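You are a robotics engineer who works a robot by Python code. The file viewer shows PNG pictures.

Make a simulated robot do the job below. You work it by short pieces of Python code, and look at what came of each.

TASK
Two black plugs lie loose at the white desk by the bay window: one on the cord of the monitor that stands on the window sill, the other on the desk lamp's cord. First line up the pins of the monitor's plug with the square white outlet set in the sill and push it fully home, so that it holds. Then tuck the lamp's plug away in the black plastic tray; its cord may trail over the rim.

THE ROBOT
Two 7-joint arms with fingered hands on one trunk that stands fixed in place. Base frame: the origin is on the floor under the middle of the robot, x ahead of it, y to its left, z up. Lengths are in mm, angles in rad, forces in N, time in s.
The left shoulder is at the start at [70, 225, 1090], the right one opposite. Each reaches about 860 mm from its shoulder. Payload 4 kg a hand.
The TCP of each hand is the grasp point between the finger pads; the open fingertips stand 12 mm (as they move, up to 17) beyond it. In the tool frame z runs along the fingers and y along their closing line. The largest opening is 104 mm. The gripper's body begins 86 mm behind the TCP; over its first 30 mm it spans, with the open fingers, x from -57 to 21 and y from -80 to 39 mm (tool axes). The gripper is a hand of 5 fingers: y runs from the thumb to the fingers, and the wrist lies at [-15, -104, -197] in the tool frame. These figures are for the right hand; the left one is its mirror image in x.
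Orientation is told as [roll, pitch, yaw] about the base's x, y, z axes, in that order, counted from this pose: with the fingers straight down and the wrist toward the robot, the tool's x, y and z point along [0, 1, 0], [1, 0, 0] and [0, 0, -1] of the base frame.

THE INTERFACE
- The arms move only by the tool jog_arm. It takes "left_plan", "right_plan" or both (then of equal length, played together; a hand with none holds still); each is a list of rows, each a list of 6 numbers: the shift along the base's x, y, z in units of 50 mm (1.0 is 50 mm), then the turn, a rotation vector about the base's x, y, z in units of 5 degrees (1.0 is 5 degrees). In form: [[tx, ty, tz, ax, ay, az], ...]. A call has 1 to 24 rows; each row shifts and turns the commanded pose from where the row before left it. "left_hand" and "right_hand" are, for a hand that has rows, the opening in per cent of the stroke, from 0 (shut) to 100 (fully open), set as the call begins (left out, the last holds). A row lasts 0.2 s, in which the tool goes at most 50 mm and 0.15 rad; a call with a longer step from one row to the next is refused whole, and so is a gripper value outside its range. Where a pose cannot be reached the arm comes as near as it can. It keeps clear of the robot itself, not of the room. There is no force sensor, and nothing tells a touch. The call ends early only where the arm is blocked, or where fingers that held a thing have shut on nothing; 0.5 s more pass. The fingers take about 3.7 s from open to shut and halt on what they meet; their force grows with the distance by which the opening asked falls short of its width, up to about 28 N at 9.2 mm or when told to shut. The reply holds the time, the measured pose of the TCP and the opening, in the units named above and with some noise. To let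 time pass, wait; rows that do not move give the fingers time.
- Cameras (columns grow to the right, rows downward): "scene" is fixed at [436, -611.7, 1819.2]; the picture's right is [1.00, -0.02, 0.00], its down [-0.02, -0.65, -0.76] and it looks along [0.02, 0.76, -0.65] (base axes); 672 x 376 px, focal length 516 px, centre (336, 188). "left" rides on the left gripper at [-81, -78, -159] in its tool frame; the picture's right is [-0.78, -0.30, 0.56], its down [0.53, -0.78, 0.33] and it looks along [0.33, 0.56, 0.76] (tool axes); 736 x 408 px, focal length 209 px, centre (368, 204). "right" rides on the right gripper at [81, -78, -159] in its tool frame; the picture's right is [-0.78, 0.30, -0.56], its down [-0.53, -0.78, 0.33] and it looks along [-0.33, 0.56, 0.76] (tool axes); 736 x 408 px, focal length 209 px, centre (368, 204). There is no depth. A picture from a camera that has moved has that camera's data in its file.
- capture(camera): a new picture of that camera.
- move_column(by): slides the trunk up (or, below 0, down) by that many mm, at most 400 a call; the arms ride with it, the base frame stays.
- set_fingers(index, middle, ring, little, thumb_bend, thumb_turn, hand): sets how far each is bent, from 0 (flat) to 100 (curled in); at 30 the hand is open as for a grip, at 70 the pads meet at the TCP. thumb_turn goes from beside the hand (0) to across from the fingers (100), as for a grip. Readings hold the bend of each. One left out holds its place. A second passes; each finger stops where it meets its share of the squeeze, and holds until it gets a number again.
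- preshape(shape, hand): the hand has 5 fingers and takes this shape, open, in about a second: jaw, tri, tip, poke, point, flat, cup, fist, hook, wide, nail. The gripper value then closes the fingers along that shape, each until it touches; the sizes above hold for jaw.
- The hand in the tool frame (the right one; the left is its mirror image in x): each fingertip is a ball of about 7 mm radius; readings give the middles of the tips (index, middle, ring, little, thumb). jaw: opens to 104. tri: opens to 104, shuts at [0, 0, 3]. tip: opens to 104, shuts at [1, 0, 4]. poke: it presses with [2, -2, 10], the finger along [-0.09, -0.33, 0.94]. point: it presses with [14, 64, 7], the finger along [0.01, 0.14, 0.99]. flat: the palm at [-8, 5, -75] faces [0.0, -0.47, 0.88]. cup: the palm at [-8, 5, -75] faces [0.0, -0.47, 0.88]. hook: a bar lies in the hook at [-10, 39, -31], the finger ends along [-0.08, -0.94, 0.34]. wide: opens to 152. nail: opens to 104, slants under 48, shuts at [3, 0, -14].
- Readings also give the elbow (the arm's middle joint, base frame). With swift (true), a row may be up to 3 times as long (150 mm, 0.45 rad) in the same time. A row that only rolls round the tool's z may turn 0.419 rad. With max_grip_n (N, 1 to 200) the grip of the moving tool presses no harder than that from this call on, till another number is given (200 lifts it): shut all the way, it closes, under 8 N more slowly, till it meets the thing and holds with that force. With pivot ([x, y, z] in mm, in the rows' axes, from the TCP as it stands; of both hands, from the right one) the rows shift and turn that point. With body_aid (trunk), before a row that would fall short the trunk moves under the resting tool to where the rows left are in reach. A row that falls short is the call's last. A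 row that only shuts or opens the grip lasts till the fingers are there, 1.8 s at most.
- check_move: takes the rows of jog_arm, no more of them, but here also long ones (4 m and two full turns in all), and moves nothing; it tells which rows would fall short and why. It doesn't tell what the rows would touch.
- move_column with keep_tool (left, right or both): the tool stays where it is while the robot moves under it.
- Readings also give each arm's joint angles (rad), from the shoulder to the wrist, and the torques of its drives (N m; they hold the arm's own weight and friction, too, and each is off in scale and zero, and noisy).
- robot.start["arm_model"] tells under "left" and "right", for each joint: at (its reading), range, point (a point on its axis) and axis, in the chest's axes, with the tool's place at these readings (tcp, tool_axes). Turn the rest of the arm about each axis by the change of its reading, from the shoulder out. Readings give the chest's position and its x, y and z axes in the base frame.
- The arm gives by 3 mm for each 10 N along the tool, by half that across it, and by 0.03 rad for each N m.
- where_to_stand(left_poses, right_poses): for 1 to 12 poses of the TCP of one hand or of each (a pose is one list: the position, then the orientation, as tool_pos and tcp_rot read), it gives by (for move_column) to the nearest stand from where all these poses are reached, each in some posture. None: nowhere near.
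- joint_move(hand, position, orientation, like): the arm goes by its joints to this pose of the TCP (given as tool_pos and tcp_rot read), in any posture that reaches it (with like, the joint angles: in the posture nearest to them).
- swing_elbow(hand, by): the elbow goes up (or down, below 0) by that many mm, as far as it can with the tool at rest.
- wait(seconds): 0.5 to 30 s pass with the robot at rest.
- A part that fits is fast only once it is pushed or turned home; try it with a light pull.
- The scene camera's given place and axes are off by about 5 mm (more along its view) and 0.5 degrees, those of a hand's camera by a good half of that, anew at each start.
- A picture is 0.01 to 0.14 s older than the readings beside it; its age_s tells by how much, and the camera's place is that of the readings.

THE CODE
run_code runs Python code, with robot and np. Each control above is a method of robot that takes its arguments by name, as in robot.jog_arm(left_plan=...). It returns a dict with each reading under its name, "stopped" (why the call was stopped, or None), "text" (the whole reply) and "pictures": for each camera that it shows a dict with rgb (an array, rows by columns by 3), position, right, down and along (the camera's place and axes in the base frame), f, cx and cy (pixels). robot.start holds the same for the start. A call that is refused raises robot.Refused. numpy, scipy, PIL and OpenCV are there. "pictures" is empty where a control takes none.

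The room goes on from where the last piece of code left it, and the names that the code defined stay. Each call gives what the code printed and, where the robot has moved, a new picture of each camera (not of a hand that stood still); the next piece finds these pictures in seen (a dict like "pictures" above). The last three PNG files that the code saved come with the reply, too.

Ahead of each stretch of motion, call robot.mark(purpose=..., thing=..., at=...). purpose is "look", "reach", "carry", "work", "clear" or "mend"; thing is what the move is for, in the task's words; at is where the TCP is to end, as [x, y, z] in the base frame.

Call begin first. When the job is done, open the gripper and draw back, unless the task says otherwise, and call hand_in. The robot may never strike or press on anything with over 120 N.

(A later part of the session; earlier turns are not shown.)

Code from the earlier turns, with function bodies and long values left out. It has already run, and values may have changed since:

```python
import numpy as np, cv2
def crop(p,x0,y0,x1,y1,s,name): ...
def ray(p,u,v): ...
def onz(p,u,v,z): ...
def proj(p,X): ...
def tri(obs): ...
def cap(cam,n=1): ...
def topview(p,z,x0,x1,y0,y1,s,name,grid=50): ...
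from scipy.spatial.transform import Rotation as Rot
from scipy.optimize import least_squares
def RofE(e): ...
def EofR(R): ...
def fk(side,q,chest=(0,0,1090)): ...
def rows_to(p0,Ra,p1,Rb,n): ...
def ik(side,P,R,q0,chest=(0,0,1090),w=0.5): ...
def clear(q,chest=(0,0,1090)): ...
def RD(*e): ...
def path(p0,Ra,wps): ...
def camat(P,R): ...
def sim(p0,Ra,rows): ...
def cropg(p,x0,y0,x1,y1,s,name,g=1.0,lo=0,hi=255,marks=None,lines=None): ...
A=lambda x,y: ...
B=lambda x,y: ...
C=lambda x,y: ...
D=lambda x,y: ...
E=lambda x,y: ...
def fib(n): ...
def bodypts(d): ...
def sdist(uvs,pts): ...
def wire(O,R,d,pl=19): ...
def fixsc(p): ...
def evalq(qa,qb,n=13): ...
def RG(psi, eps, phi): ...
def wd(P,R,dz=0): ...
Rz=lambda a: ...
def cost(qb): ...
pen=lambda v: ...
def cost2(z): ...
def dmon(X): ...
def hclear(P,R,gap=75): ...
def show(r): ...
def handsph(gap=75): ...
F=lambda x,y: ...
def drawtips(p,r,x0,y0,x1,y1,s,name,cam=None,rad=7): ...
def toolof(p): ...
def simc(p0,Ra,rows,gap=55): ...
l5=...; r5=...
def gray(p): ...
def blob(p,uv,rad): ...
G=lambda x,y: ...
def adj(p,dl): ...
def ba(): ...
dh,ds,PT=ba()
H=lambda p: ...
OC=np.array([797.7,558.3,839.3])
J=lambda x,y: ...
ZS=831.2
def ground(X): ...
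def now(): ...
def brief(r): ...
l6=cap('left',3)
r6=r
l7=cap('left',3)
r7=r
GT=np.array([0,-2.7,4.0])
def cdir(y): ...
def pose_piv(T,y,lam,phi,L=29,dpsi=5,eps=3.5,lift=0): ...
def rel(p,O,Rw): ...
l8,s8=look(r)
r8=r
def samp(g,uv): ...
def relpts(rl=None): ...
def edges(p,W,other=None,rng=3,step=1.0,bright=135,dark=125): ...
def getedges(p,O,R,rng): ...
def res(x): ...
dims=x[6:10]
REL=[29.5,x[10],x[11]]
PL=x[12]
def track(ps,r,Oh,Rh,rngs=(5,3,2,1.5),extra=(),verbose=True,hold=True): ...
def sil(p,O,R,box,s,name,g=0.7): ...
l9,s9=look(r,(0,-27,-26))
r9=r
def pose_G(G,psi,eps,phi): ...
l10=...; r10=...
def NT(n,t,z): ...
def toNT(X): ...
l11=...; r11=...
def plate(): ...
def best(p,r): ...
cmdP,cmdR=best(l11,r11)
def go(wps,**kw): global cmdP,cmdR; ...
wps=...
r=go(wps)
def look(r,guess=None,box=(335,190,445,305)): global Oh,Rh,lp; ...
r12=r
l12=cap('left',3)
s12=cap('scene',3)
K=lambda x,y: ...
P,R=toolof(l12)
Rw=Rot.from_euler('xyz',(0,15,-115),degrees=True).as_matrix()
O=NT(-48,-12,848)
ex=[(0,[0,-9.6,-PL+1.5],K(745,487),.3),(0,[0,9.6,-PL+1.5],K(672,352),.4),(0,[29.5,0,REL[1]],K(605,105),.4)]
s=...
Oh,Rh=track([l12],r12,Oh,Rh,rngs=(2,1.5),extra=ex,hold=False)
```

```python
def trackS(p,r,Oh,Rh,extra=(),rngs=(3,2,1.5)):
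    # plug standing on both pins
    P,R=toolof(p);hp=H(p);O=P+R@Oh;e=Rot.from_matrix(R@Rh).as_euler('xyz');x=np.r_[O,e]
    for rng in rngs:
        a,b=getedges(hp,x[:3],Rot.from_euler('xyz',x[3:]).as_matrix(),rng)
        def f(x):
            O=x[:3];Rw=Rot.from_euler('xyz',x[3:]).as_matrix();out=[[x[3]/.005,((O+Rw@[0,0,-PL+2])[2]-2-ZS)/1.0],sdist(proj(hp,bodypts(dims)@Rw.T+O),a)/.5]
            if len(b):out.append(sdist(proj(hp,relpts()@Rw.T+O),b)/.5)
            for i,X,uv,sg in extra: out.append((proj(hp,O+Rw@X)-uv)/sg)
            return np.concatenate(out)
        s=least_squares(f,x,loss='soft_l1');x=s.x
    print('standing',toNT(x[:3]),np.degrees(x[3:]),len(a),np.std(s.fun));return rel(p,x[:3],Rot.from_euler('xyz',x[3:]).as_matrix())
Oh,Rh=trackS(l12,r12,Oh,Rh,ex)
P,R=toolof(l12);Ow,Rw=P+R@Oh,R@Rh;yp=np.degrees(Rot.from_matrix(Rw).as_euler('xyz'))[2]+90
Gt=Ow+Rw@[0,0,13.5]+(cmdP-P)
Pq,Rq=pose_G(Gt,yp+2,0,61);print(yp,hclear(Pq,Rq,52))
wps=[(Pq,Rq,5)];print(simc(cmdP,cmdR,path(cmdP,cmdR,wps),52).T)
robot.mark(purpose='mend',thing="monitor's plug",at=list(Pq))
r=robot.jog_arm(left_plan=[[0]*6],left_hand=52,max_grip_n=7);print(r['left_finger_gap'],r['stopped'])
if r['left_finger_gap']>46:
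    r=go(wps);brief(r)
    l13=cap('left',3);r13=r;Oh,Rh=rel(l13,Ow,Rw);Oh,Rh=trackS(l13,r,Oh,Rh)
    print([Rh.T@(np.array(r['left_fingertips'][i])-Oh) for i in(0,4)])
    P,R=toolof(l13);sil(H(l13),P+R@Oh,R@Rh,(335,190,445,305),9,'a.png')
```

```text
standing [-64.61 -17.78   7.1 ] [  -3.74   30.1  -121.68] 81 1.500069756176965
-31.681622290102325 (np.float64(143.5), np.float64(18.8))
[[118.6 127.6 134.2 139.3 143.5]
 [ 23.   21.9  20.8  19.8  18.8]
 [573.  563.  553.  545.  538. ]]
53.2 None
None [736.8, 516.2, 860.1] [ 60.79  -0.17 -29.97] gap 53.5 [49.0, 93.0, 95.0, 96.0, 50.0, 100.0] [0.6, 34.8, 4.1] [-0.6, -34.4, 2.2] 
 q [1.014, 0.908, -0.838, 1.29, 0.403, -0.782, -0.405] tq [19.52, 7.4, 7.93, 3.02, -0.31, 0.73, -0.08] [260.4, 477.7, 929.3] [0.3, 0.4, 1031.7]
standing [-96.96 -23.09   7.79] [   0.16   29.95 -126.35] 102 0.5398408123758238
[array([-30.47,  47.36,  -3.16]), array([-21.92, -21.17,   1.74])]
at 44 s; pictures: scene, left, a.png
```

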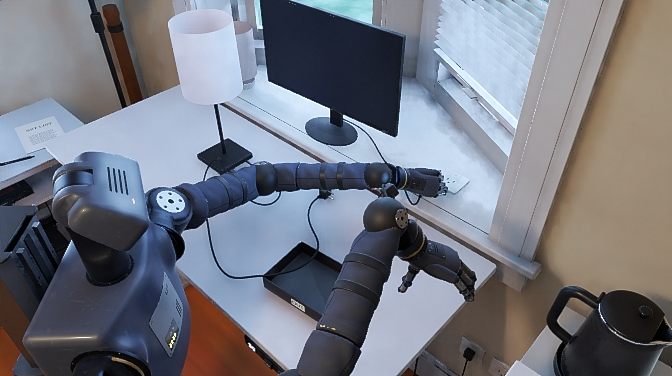

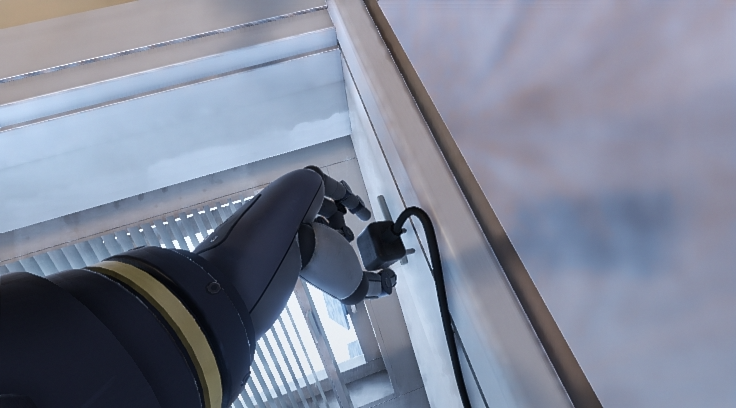

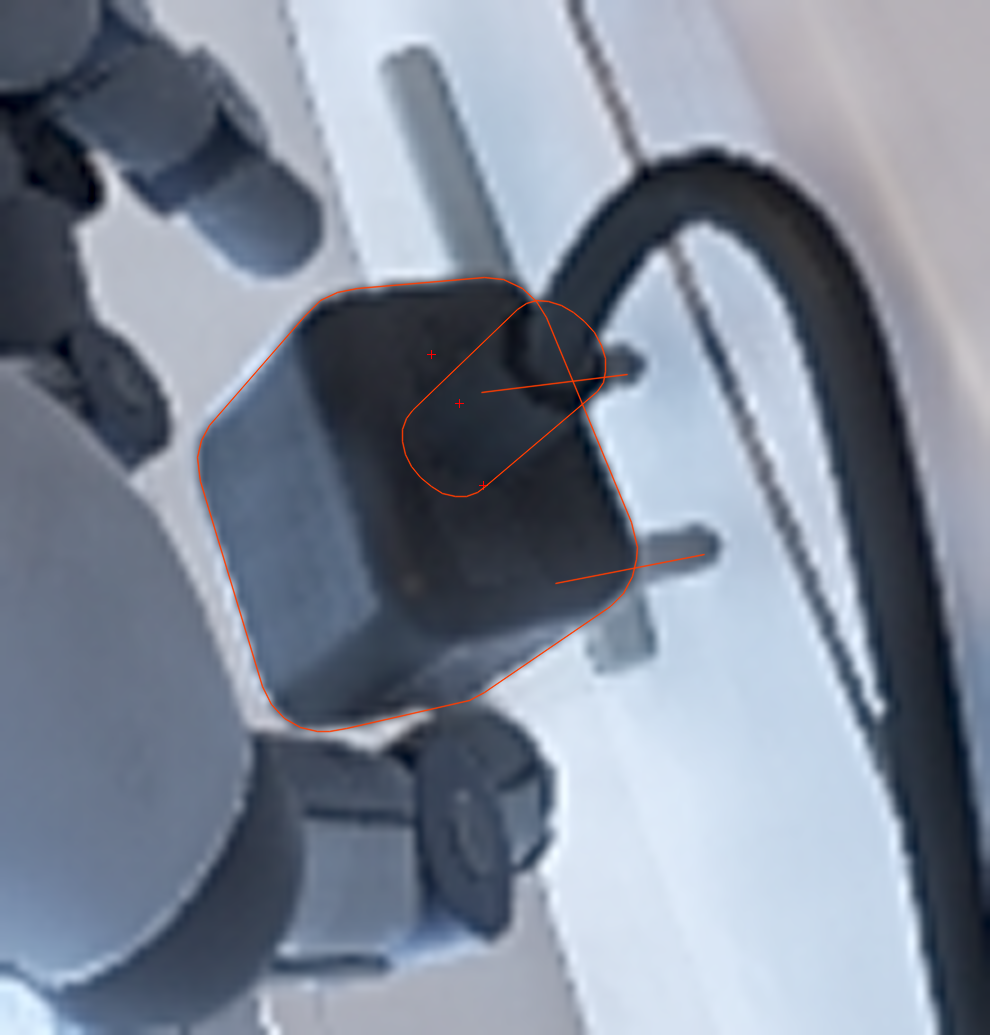

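```python
l14=cap('left',3);s14=cap('scene',4);rr14=cap('right',2)
print(np.abs(gray(l14)-gray(l13))[190:305,335:445].max())
ex=[(0,[0,-9.6,-PL+1.5],K(700,545),.3),(0,[0,9.6,-PL+1.5],K(625,366),.4)]
Oh,Rh=trackS(l14,r13,Oh,Rh,ex);print(Oh+Rh@[0,0,12.5])
o2_,r2_=track([l14],r13,Oh,Rh,rngs=(2,1.5),extra=ex,hold=False)
P,R=toolof(l14)
sil(H(s14),P+R@Oh,R@Rh,(320,100,490,220),7,'a.png')
cropg(l14,290,160,500,408,4,'b.png',0.5)
cropg(s12,320,100,490,220,7,'c.png',0.7);
```

```text
17.333333333333314
standing [-98.56 -23.05   7.69] [   0.19   28.15 -127.75] 99 0.6570817126799885
[-15.5  -16.52 -21.26]
n [(98, 0)] rms 0.29 sd [0.33 0.26 0.56] [0.46 0.69 0.64]
plug O [712.33 505.32 847.05] side,lean,yaw [   1.06   28.76 -126.92] pin tips [717.79 512.03 831.32] index,thumb in plug [-31.74  46.96  -3.88] [-22.49 -21.38   2.25] rel tilt 31.8
at 44 s; pictures: a.png, b.png, c.png
```

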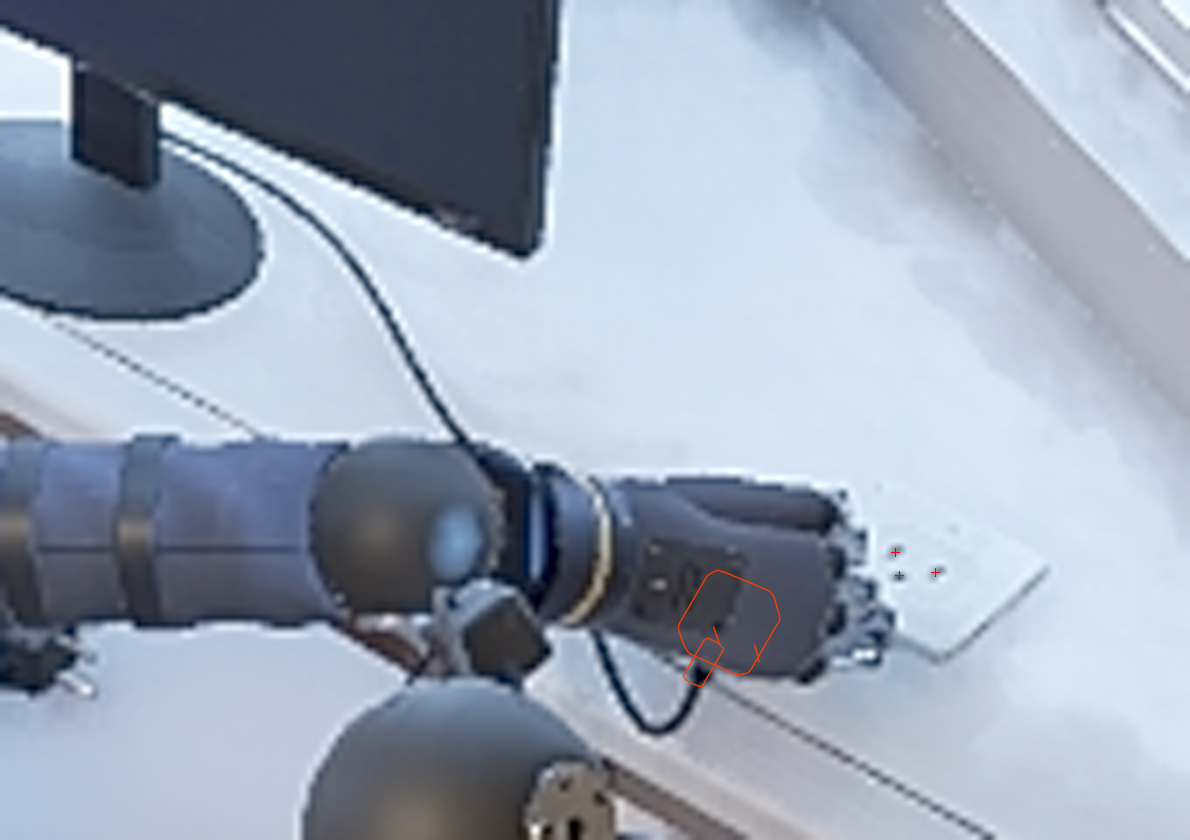

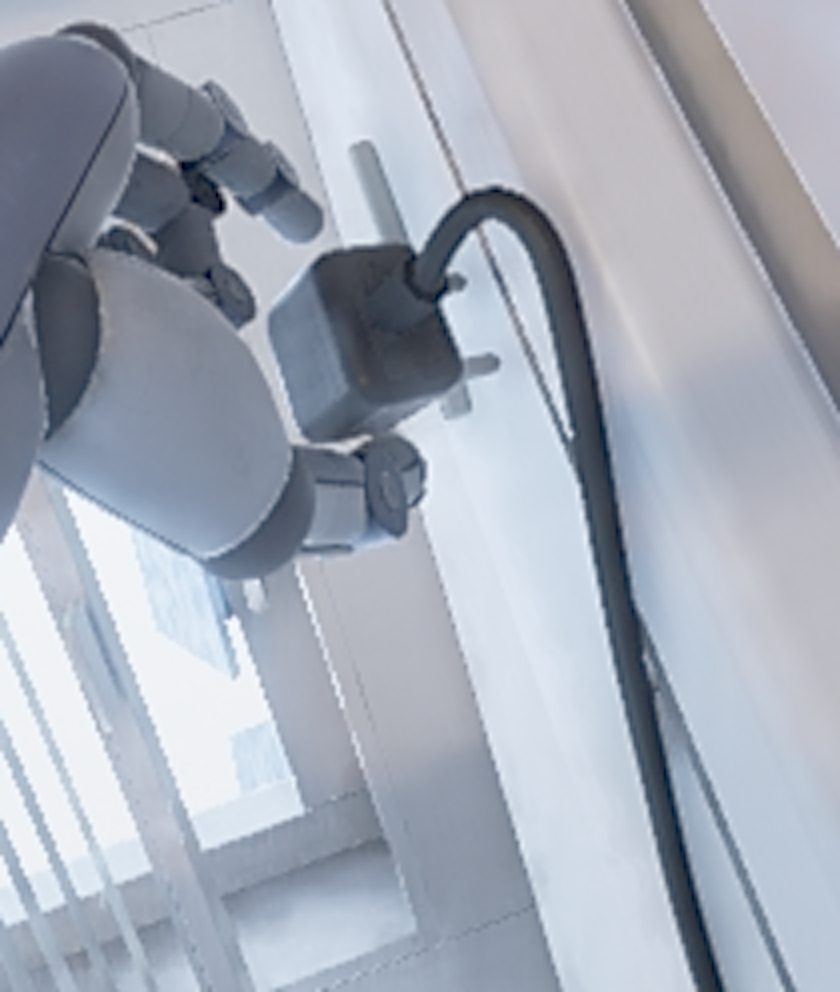

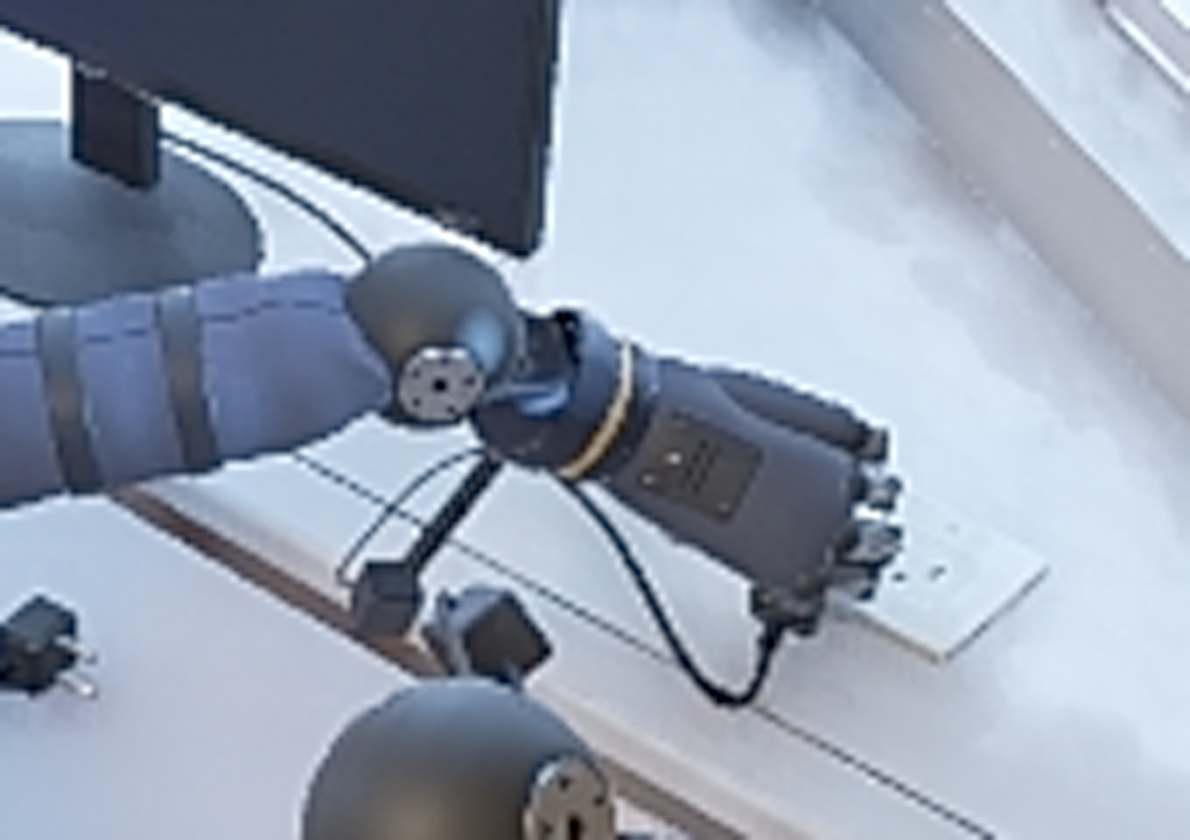

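```python
P,R=toolof(l14);Ow,Rw=P+R@Oh,R@Rh;yp=np.degrees(Rot.from_matrix(Rw).as_euler('xyz'))[2]+90
dl=cmdP-P;print(dl)
Gt=Ow+Rw@[0,-1,13.5]+dl;cdv=cdir(yp)
wps=[pose_G(Gt-32*cdv-1.5*Rw[:,1],yp+5,0,61)+(3,),pose_G(Gt,yp+3,0,62)+(4,)]
print(simc(cmdP,cmdR,path(cmdP,cmdR,wps),60).T,[toNT(w[0]) for w in wps],toNT(cmdP))
robot.mark(purpose='mend',thing="monitor's plug",at=list(wps[-1][0]))
r=go(wps,left_hand=60);brief(r)
l15=cap('left',3);r15=r;Oh,Rh=rel(l15,Ow,Rw);Oh,Rh=trackS(l15,r,Oh,Rh)
print([Rh.T@(np.array(r['left_fingertips'][i])-Oh) for i in(0,4)])
P,R=toolof(l15);sil(H(l15),P+R@Oh,R@Rh,(335,190,445,305),9,'a.png')
```

```text
[ 1.65  0.92 -0.85]
[[137.3 133.5 129.8 133.5 137.5 141.8 146. ]
 [ 18.7  18.6  18.5  18.5  18.5  18.5  18.5]
 [536.  533.  531.  524.  517.  510.  503. ]] [array([-74.48, -24.9 ,  20.67]), array([-106.18,  -19.47,   20.61])] [-73.1  -12.57  20.98]
None [708.1, 498.6, 859.0] [ 61.82   0.   -34.89] gap 65.9 [45.0, 93.0, 95.0, 96.0, 44.0, 100.0] [-0.3, 38.0, 3.8] [0.2, -39.8, 3.0] 
 q [0.929, 1.014, -0.824, 1.471, 0.429, -0.763, -0.384] tq [18.06, 8.28, 8.66, 2.5, -0.33, 0.75, -0.07] [228.4, 495.4, 932.3] [0.2, 0.5, 1031.7]
standing [-110.75  -36.26    6.41] [  -0.09   29.7  -120.16] 81 0.3590308354893275
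[array([-6.7 , 55.32, 10.04]), array([-12.15, -22.25,   7.6 ])]
at 46 s; pictures: scene, left, a.png
```

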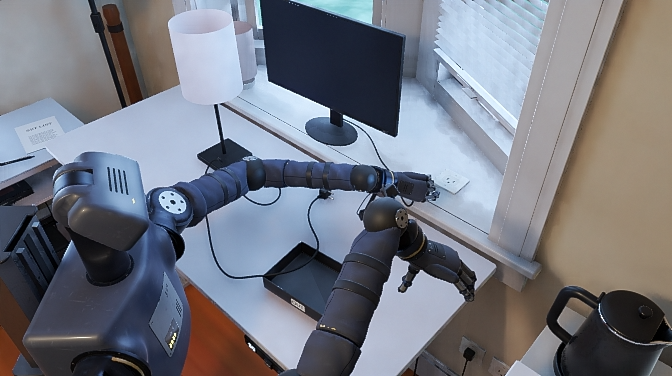

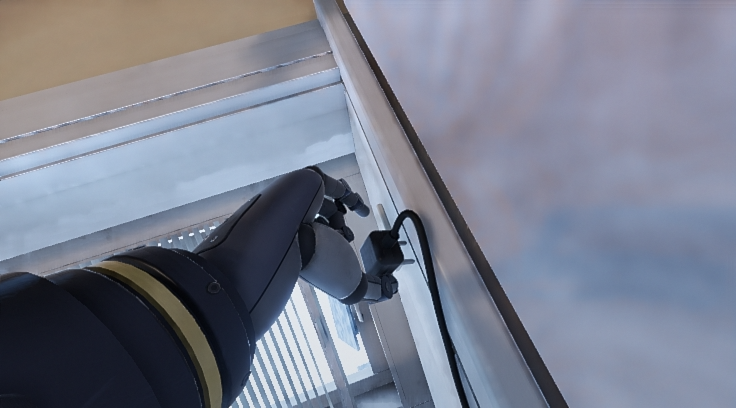

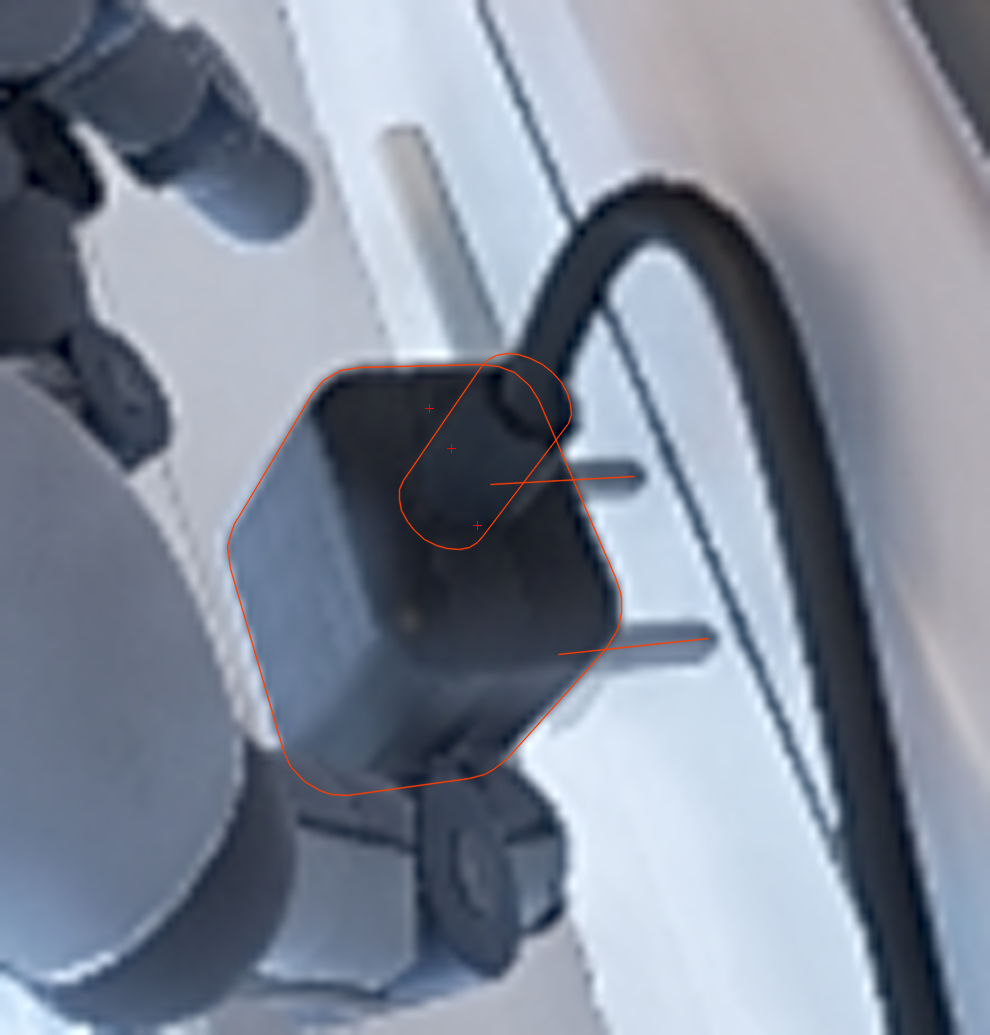

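```python
ex=[(0,[0,-9.6,-PL+1.5],K(700,640),.3),(0,[0,9.6,-PL+1.5],K(628,476),.4)]
Oh,Rh=trackS(l15,r15,Oh,Rh,ex);print([Rh.T@(np.array(r15['left_fingertips'][i])-Oh) for i in(0,4)])
P,R=toolof(l15);Ow,Rw=P+R@Oh,R@Rh;yp=np.degrees(Rot.from_matrix(Rw).as_euler('xyz'))[2]+90
th=np.array(r15['left_fingertips'][4]);Rq=RG(yp+3,0,62)
Pq=Ow+Rw@[3,-27,14]+(cmdP-P)-Rq@th;print(toNT(Pq)-toNT(cmdP),hclear(Pq,Rq,66))
robot.mark(purpose='mend',thing="monitor's plug",at=list(Pq))
r=go([(Pq,Rq,2)]);brief(r)
l16=cap('left',3);r16=r;Oh,Rh=rel(l16,Ow,Rw);Oh,Rh=trackS(l16,r,Oh,Rh,rngs=(6,4,3,2,1.5))
print([Rh.T@(np.array(r['left_fingertips'][i])-Oh) for i in(0,4)])
P,R=toolof(l16);sil(H(l16),P+R@Oh,R@Rh,(335,190,445,305),9,'a.png')
```

```text
standing [-111.2   -36.35    6.38] [  -0.21   29.24 -120.18] 80 0.3915164222969645
[array([-7.01, 55.5 , 10.03]), array([-12.46, -22.08,   7.48])]
[-12.13  -1.4   -1.93] (np.float64(152.1), np.float64(16.6))
None [698.2, 489.3, 859.1] [ 61.48  -0.06 -27.33] gap 65.9 [45.0, 93.0, 95.0, 96.0, 44.0, 100.0] [-0.3, 38.0, 3.8] [0.2, -39.8, 3.0] 
 q [0.932, 0.969, -0.833, 1.517, 0.279, -0.932, -0.225] tq [18.1, 7.86, 8.66, 2.88, -0.44, 0.54, -0.03] [236.4, 489.3, 922.7] [0.2, 0.4, 1031.2]
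standing [-110.39  -31.96    4.8 ] [  -0.01   33.48 -229.65] 45 1.4364217701601971
[array([-44.09,  -9.45, -16.28]), array([15.49, 20.39, 23.89])]
at 47 s; pictures: scene, left, a.png
```

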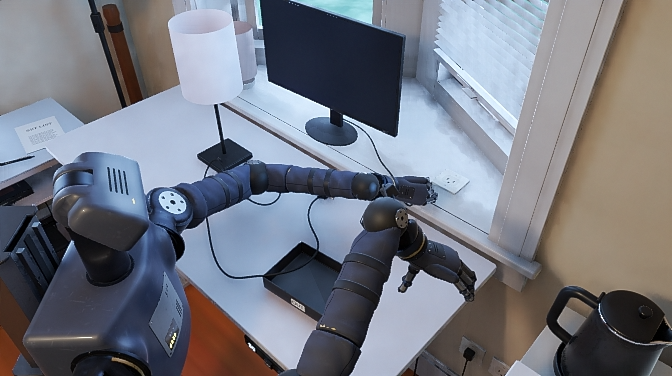

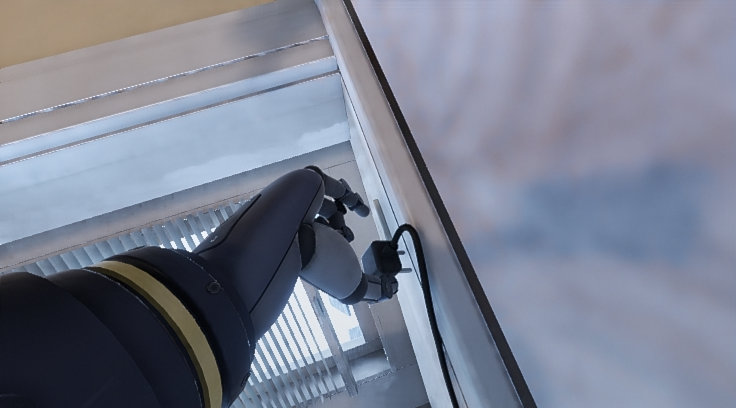

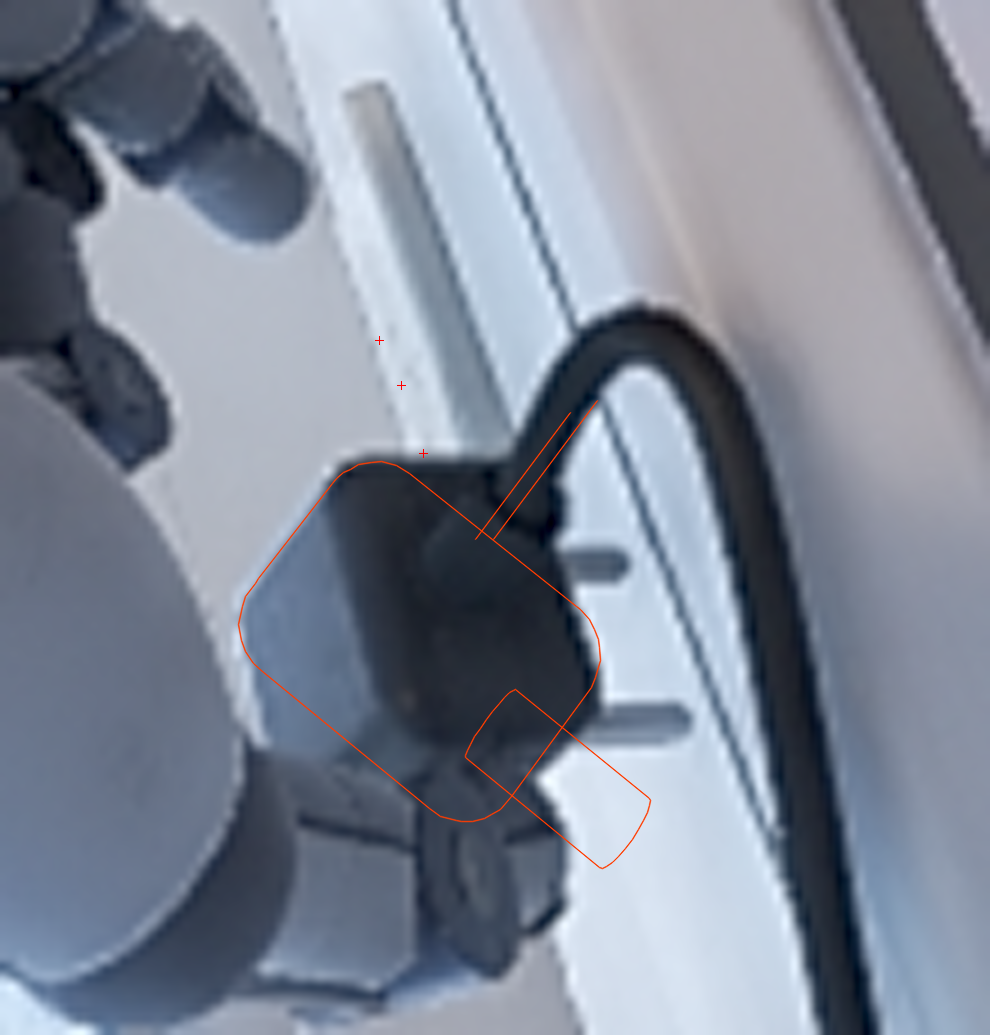

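```python
ex=[(0,[0,-9.6,-PL+1.5],K(673,720),.3),(0,[0,9.6,-PL+1.5],K(612,565),.3)]
Oh,Rh=rel(l16,Ow-6*Rw[:,1],Rw);Oh,Rh=trackS(l16,r16,Oh,Rh,ex,rngs=(2,3,2,1.5))
print([Rh.T@(np.array(r16['left_fingertips'][i])-Oh) for i in(0,4)])
o2_,r2_=track([l16],r16,Oh,Rh,rngs=(2,1.5),extra=ex,hold=False)
P,R=toolof(l16);sil(H(l16),P+R@Oh,R@Rh,(335,190,445,305),9,'a.png')
```

```text
standing [-107.31  -43.49    5.31] [  -0.48   31.24 -110.53] 55 0.6204772235140976
[array([13.14, 53.63, 20.4 ]), array([  5.21, -23.63,  15.69])]
n [(57, 0)] rms 0.22 sd [0.38 0.37 0.77] [0.59 0.6  0.97]
plug O [690.33 512.58 844.58] side,lean,yaw [  -2.69   30.94 -112.83] pin tips [693.13 521.4  829.21] index,thumb in plug [10.66 54.14 20.91] [  5.37 -23.25  14.86] rel tilt 30.6
at 47 s; pictures: a.png
```

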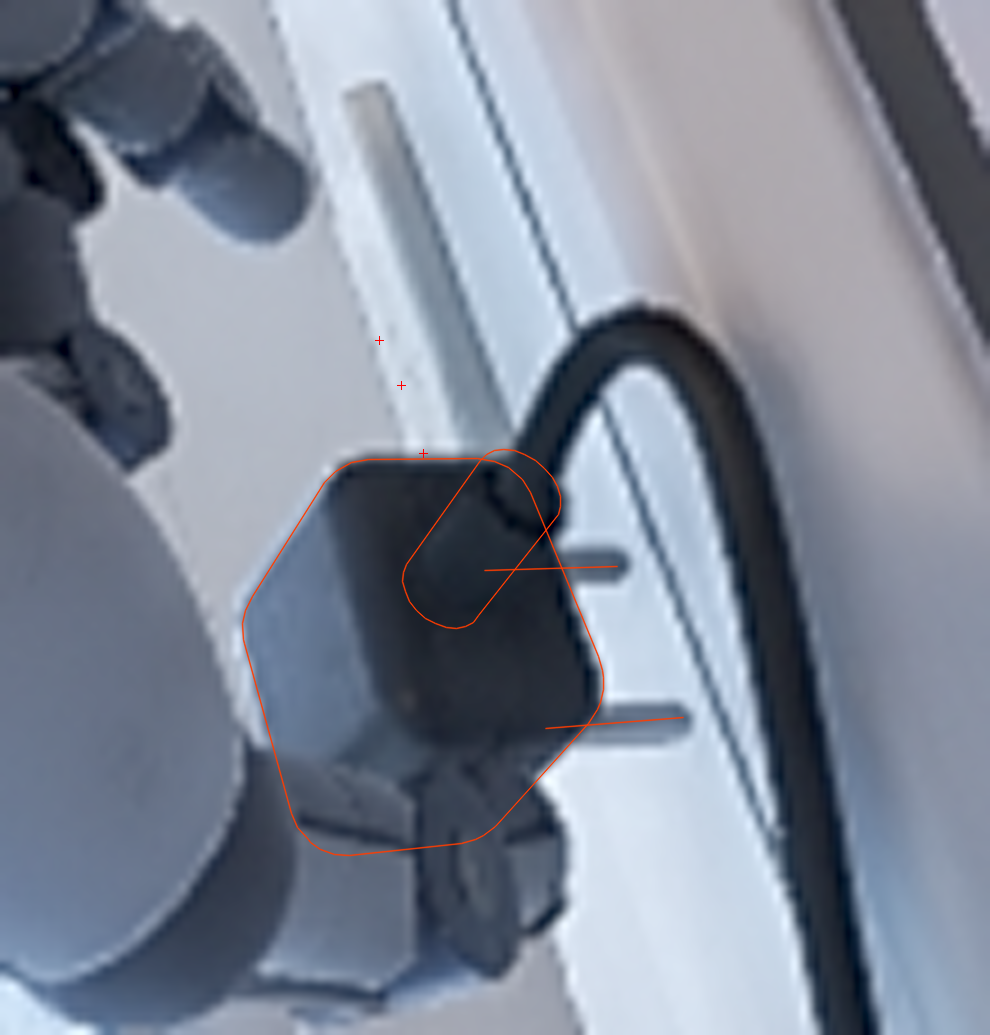

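```python
P,R=toolof(l16);Ow,Rw=P+R@Oh,R@Rh
wps=[(cmdP-3.5*cdir(-24)+[0,0,0.3],cmdR,1)];wps.append((wps[0][0],cmdR,8))
r=go(wps,left_hand=0,max_grip_n=10);brief(r)
l17=cap('left',3);r17=r;cropg(l17,335,190,445,305,9,'a.png',0.6);
```

```text
None [701.5, 492.5, 858.6] [ 61.54  -0.06 -27.5 ] gap 24.5 [70.0, 93.0, 95.0, 96.0, 50.0, 100.0] [-1.7, 3.7, 3.9] [-0.1, -38.1, 2.8] 
 q [0.935, 0.967, -0.833, 1.503, 0.284, -0.923, -0.234] tq [18.21, 9.1, 8.96, 2.65, -0.5, 0.51, -0.07] [239.0, 488.2, 923.0] [0.3, 0.4, 1031.2]
at 50 s; pictures: scene, left, a.png
```

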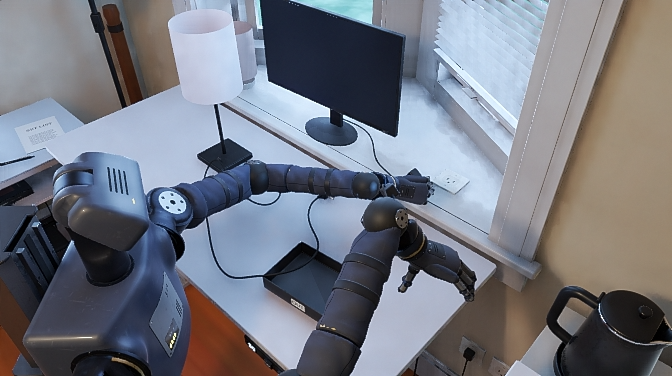

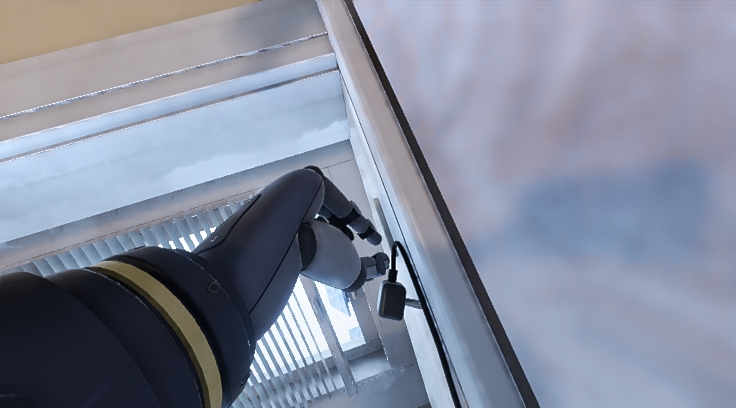

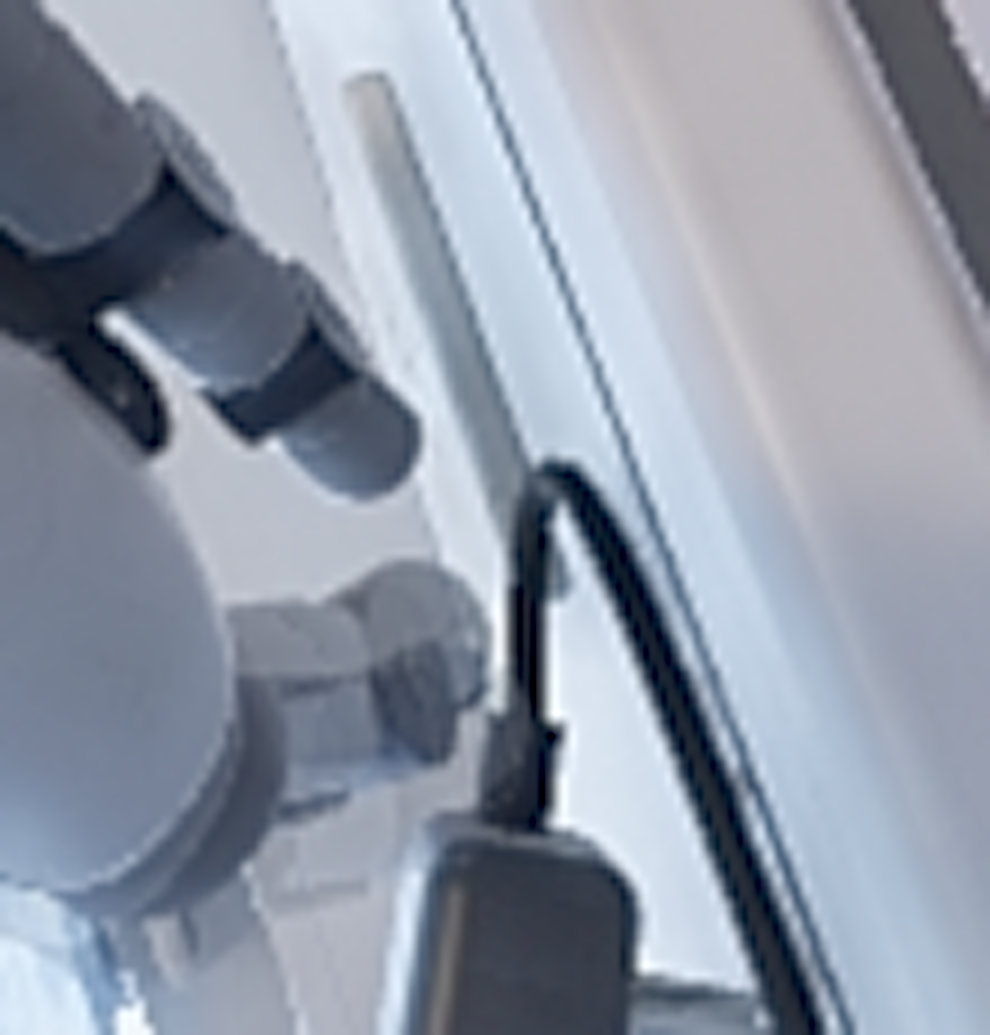

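```python
l18=cap('left',3);s18=cap('scene',3)
cropg(l18,340,225,450,340,9,'a.png',0.6);cropg(s18,320,100,490,220,7,'b.png',0.7);cropg(l17,340,225,450,340,9,'c.png',0.6);
```

```text
at 50 s; pictures: a.png, b.png, c.png
```

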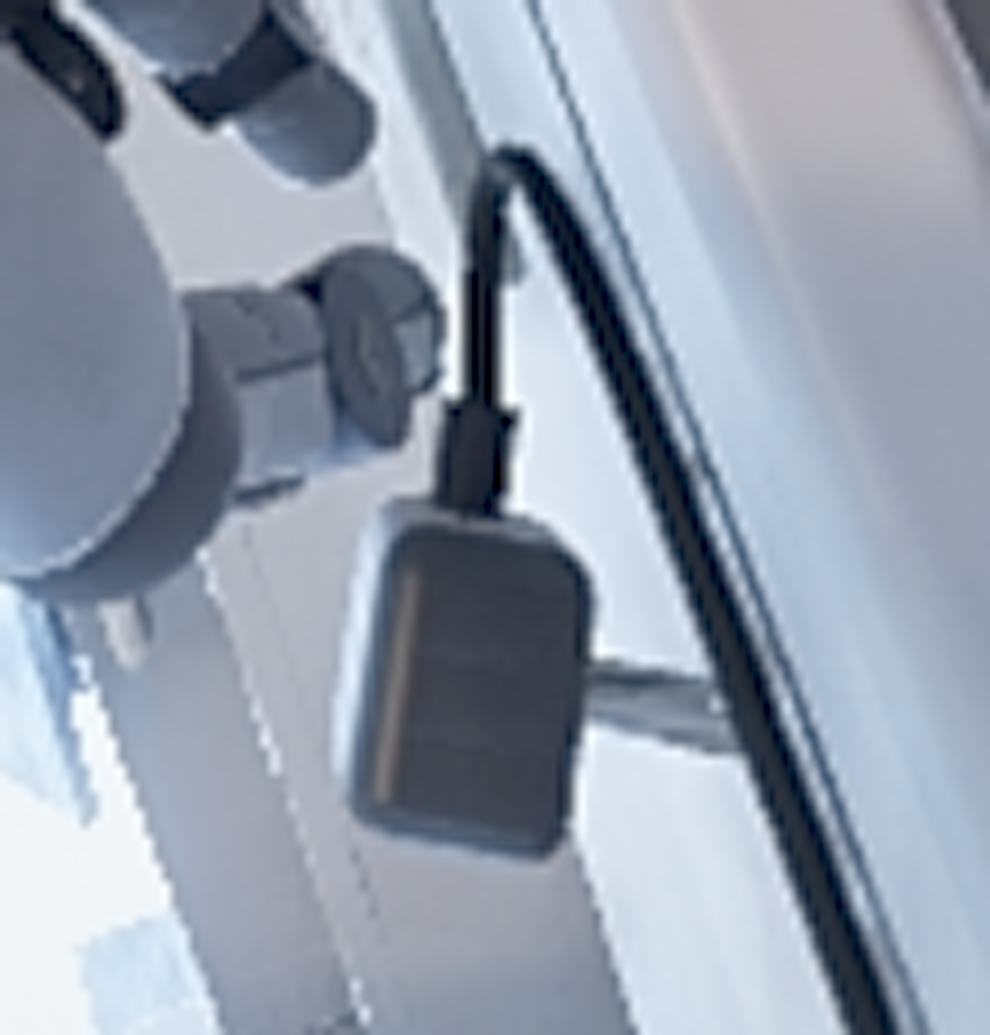

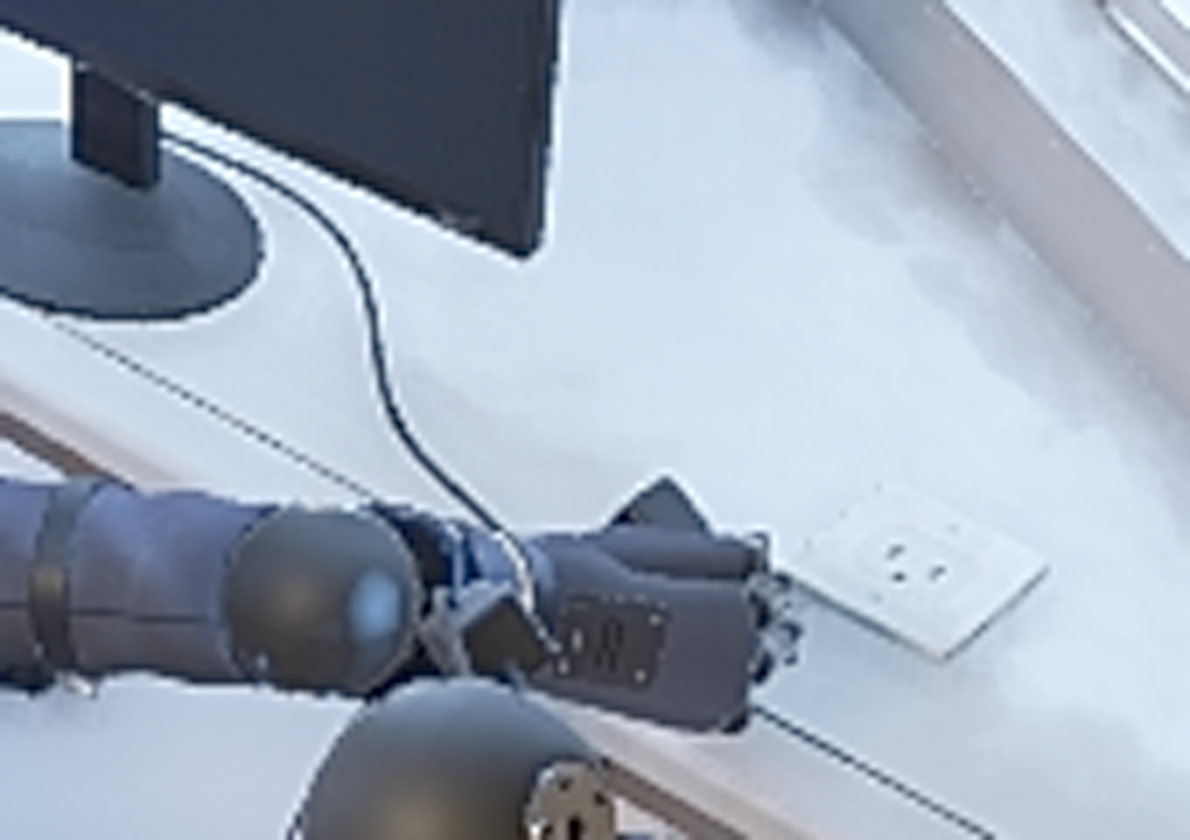

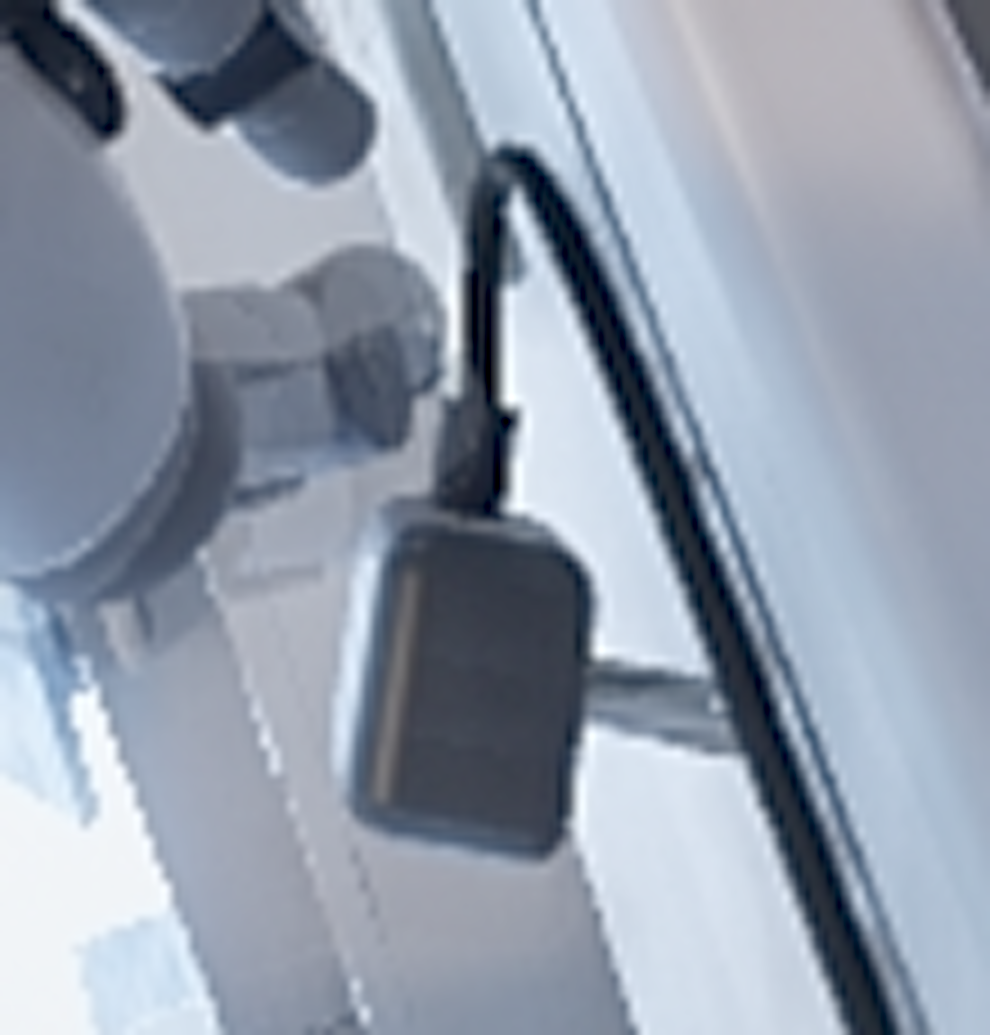

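```python
M_=lambda x,y:(340+x/9,225+y/9)
o18=np.array([M_(*a) for a in[(390,500),(550,525),(595,590),(585,700),(570,820),(535,862),(440,850),(360,825),(335,740),(345,620)]])
h18=H(l18)
def f(x):
    O=x[:3];Rw=Rot.from_euler('xyz',x[3:]).as_matrix()
    return np.r_[sdist(proj(h18,bodypts(dims)@Rw.T+O),o18)/.5,(proj(h18,O+Rw@[29.5,0,REL[1]])-M_(481,403))/.5,x[3]/.005,((O+Rw@[0,0,-PL+2])[2]-2-ZS)/1,sdist(proj(H(s18),bodypts(dims)@Rw.T+O),np.array([[320+668/7,100+478/7],[320+612/7,100+522/7],[320+708/7,100+528/7]]))/.5,
      (proj(h18,O+Rw@[0,-9.6,-14])-M_(725,728))*[0.2,2],(proj(h18,O+Rw@[0,9.6,-16])-M_(705,698))*[0.2,2]]
s=least_squares(f,np.r_[680,560,846,0,.5,np.radians(-55)],loss='soft_l1');x=s.x;print(x[:3],np.degrees(x[3:]),s.fun)
Ow,Rw=x[:3],Rot.from_euler('xyz',x[3:]).as_matrix()
Oh,Rh=rel(l18,Ow,Rw);o2_,r2_=trackS(l18,r17,Oh,Rh,rngs=(1.5,))
sil(h18,Ow,Rw,(340,225,450,340),9,'a.png');sil(H(s18),Ow,Rw,(380,140,470,220),10,'b.png')
yp=np.degrees(x[5])+90
for d in (0,8):
  for phi in (20,35,50,60,65,70):
    Pq,Rq=pose_G(Ow+Rw@[0,0,13],yp+d,0,phi);print(d,phi,hclear(Pq,Rq,55),round(wd(Pq,Rq,-59)),toNT(Pq+Rq@[-84,-82,-165]))
```

```text
[683.9  562.88 847.35] [  0.02  28.4  -48.8 ] [ 0.14  0.66 -0.11  0.14  0.2   0.03  0.06  0.18 -0.03  1.46 -0.33 -0.98
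  0.06  0.12  0.88 -0.73 -0.46 -0.33  0.97 -0.35 -0.6 ]
standing [-67.87 -85.11   6.49] [ -1.79  26.92 -48.34] 64 1.2119980992320738
0 20 (np.float64(63.2), np.float64(19.3)) 621 [-165.84   53.64  149.56]
0 35 (np.float64(76.2), np.float64(19.3)) 639 [-167.76   82.59  109.74]
0 50 (np.float64(91.7), np.float64(19.3)) 658 [-168.93  100.26   63.77]
0 60 (np.float64(102.5), np.float64(14.5)) 670 [-169.26  105.15   31.24]
0 65 (np.float64(107.9), np.float64(-1.9)) 676 [-169.28  105.46   14.78]
0 70 (np.float64(113.3), np.float64(-18.4)) 682 [-169.2   104.33   -1.65]
8 20 (np.float64(60.0), np.float64(19.3)) 634 [-146.72   64.64  149.56]
8 35 (np.float64(72.8), np.float64(19.3)) 658 [-144.6    93.57  109.74]
8 50 (np.float64(88.3), np.float64(19.3)) 682 [-143.3   111.23   63.77]
8 60 (np.float64(99.1), np.float64(14.5)) 697 [-142.94  116.12   31.24]
8 65 (np.float64(104.5), np.float64(-1.9)) 704 [-142.92  116.43   14.78]
8 70 (np.float64(109.9), np.float64(-18.4)) 711 [-143.    115.3    -1.65]
at 50 s; pictures: a.png, b.png
```

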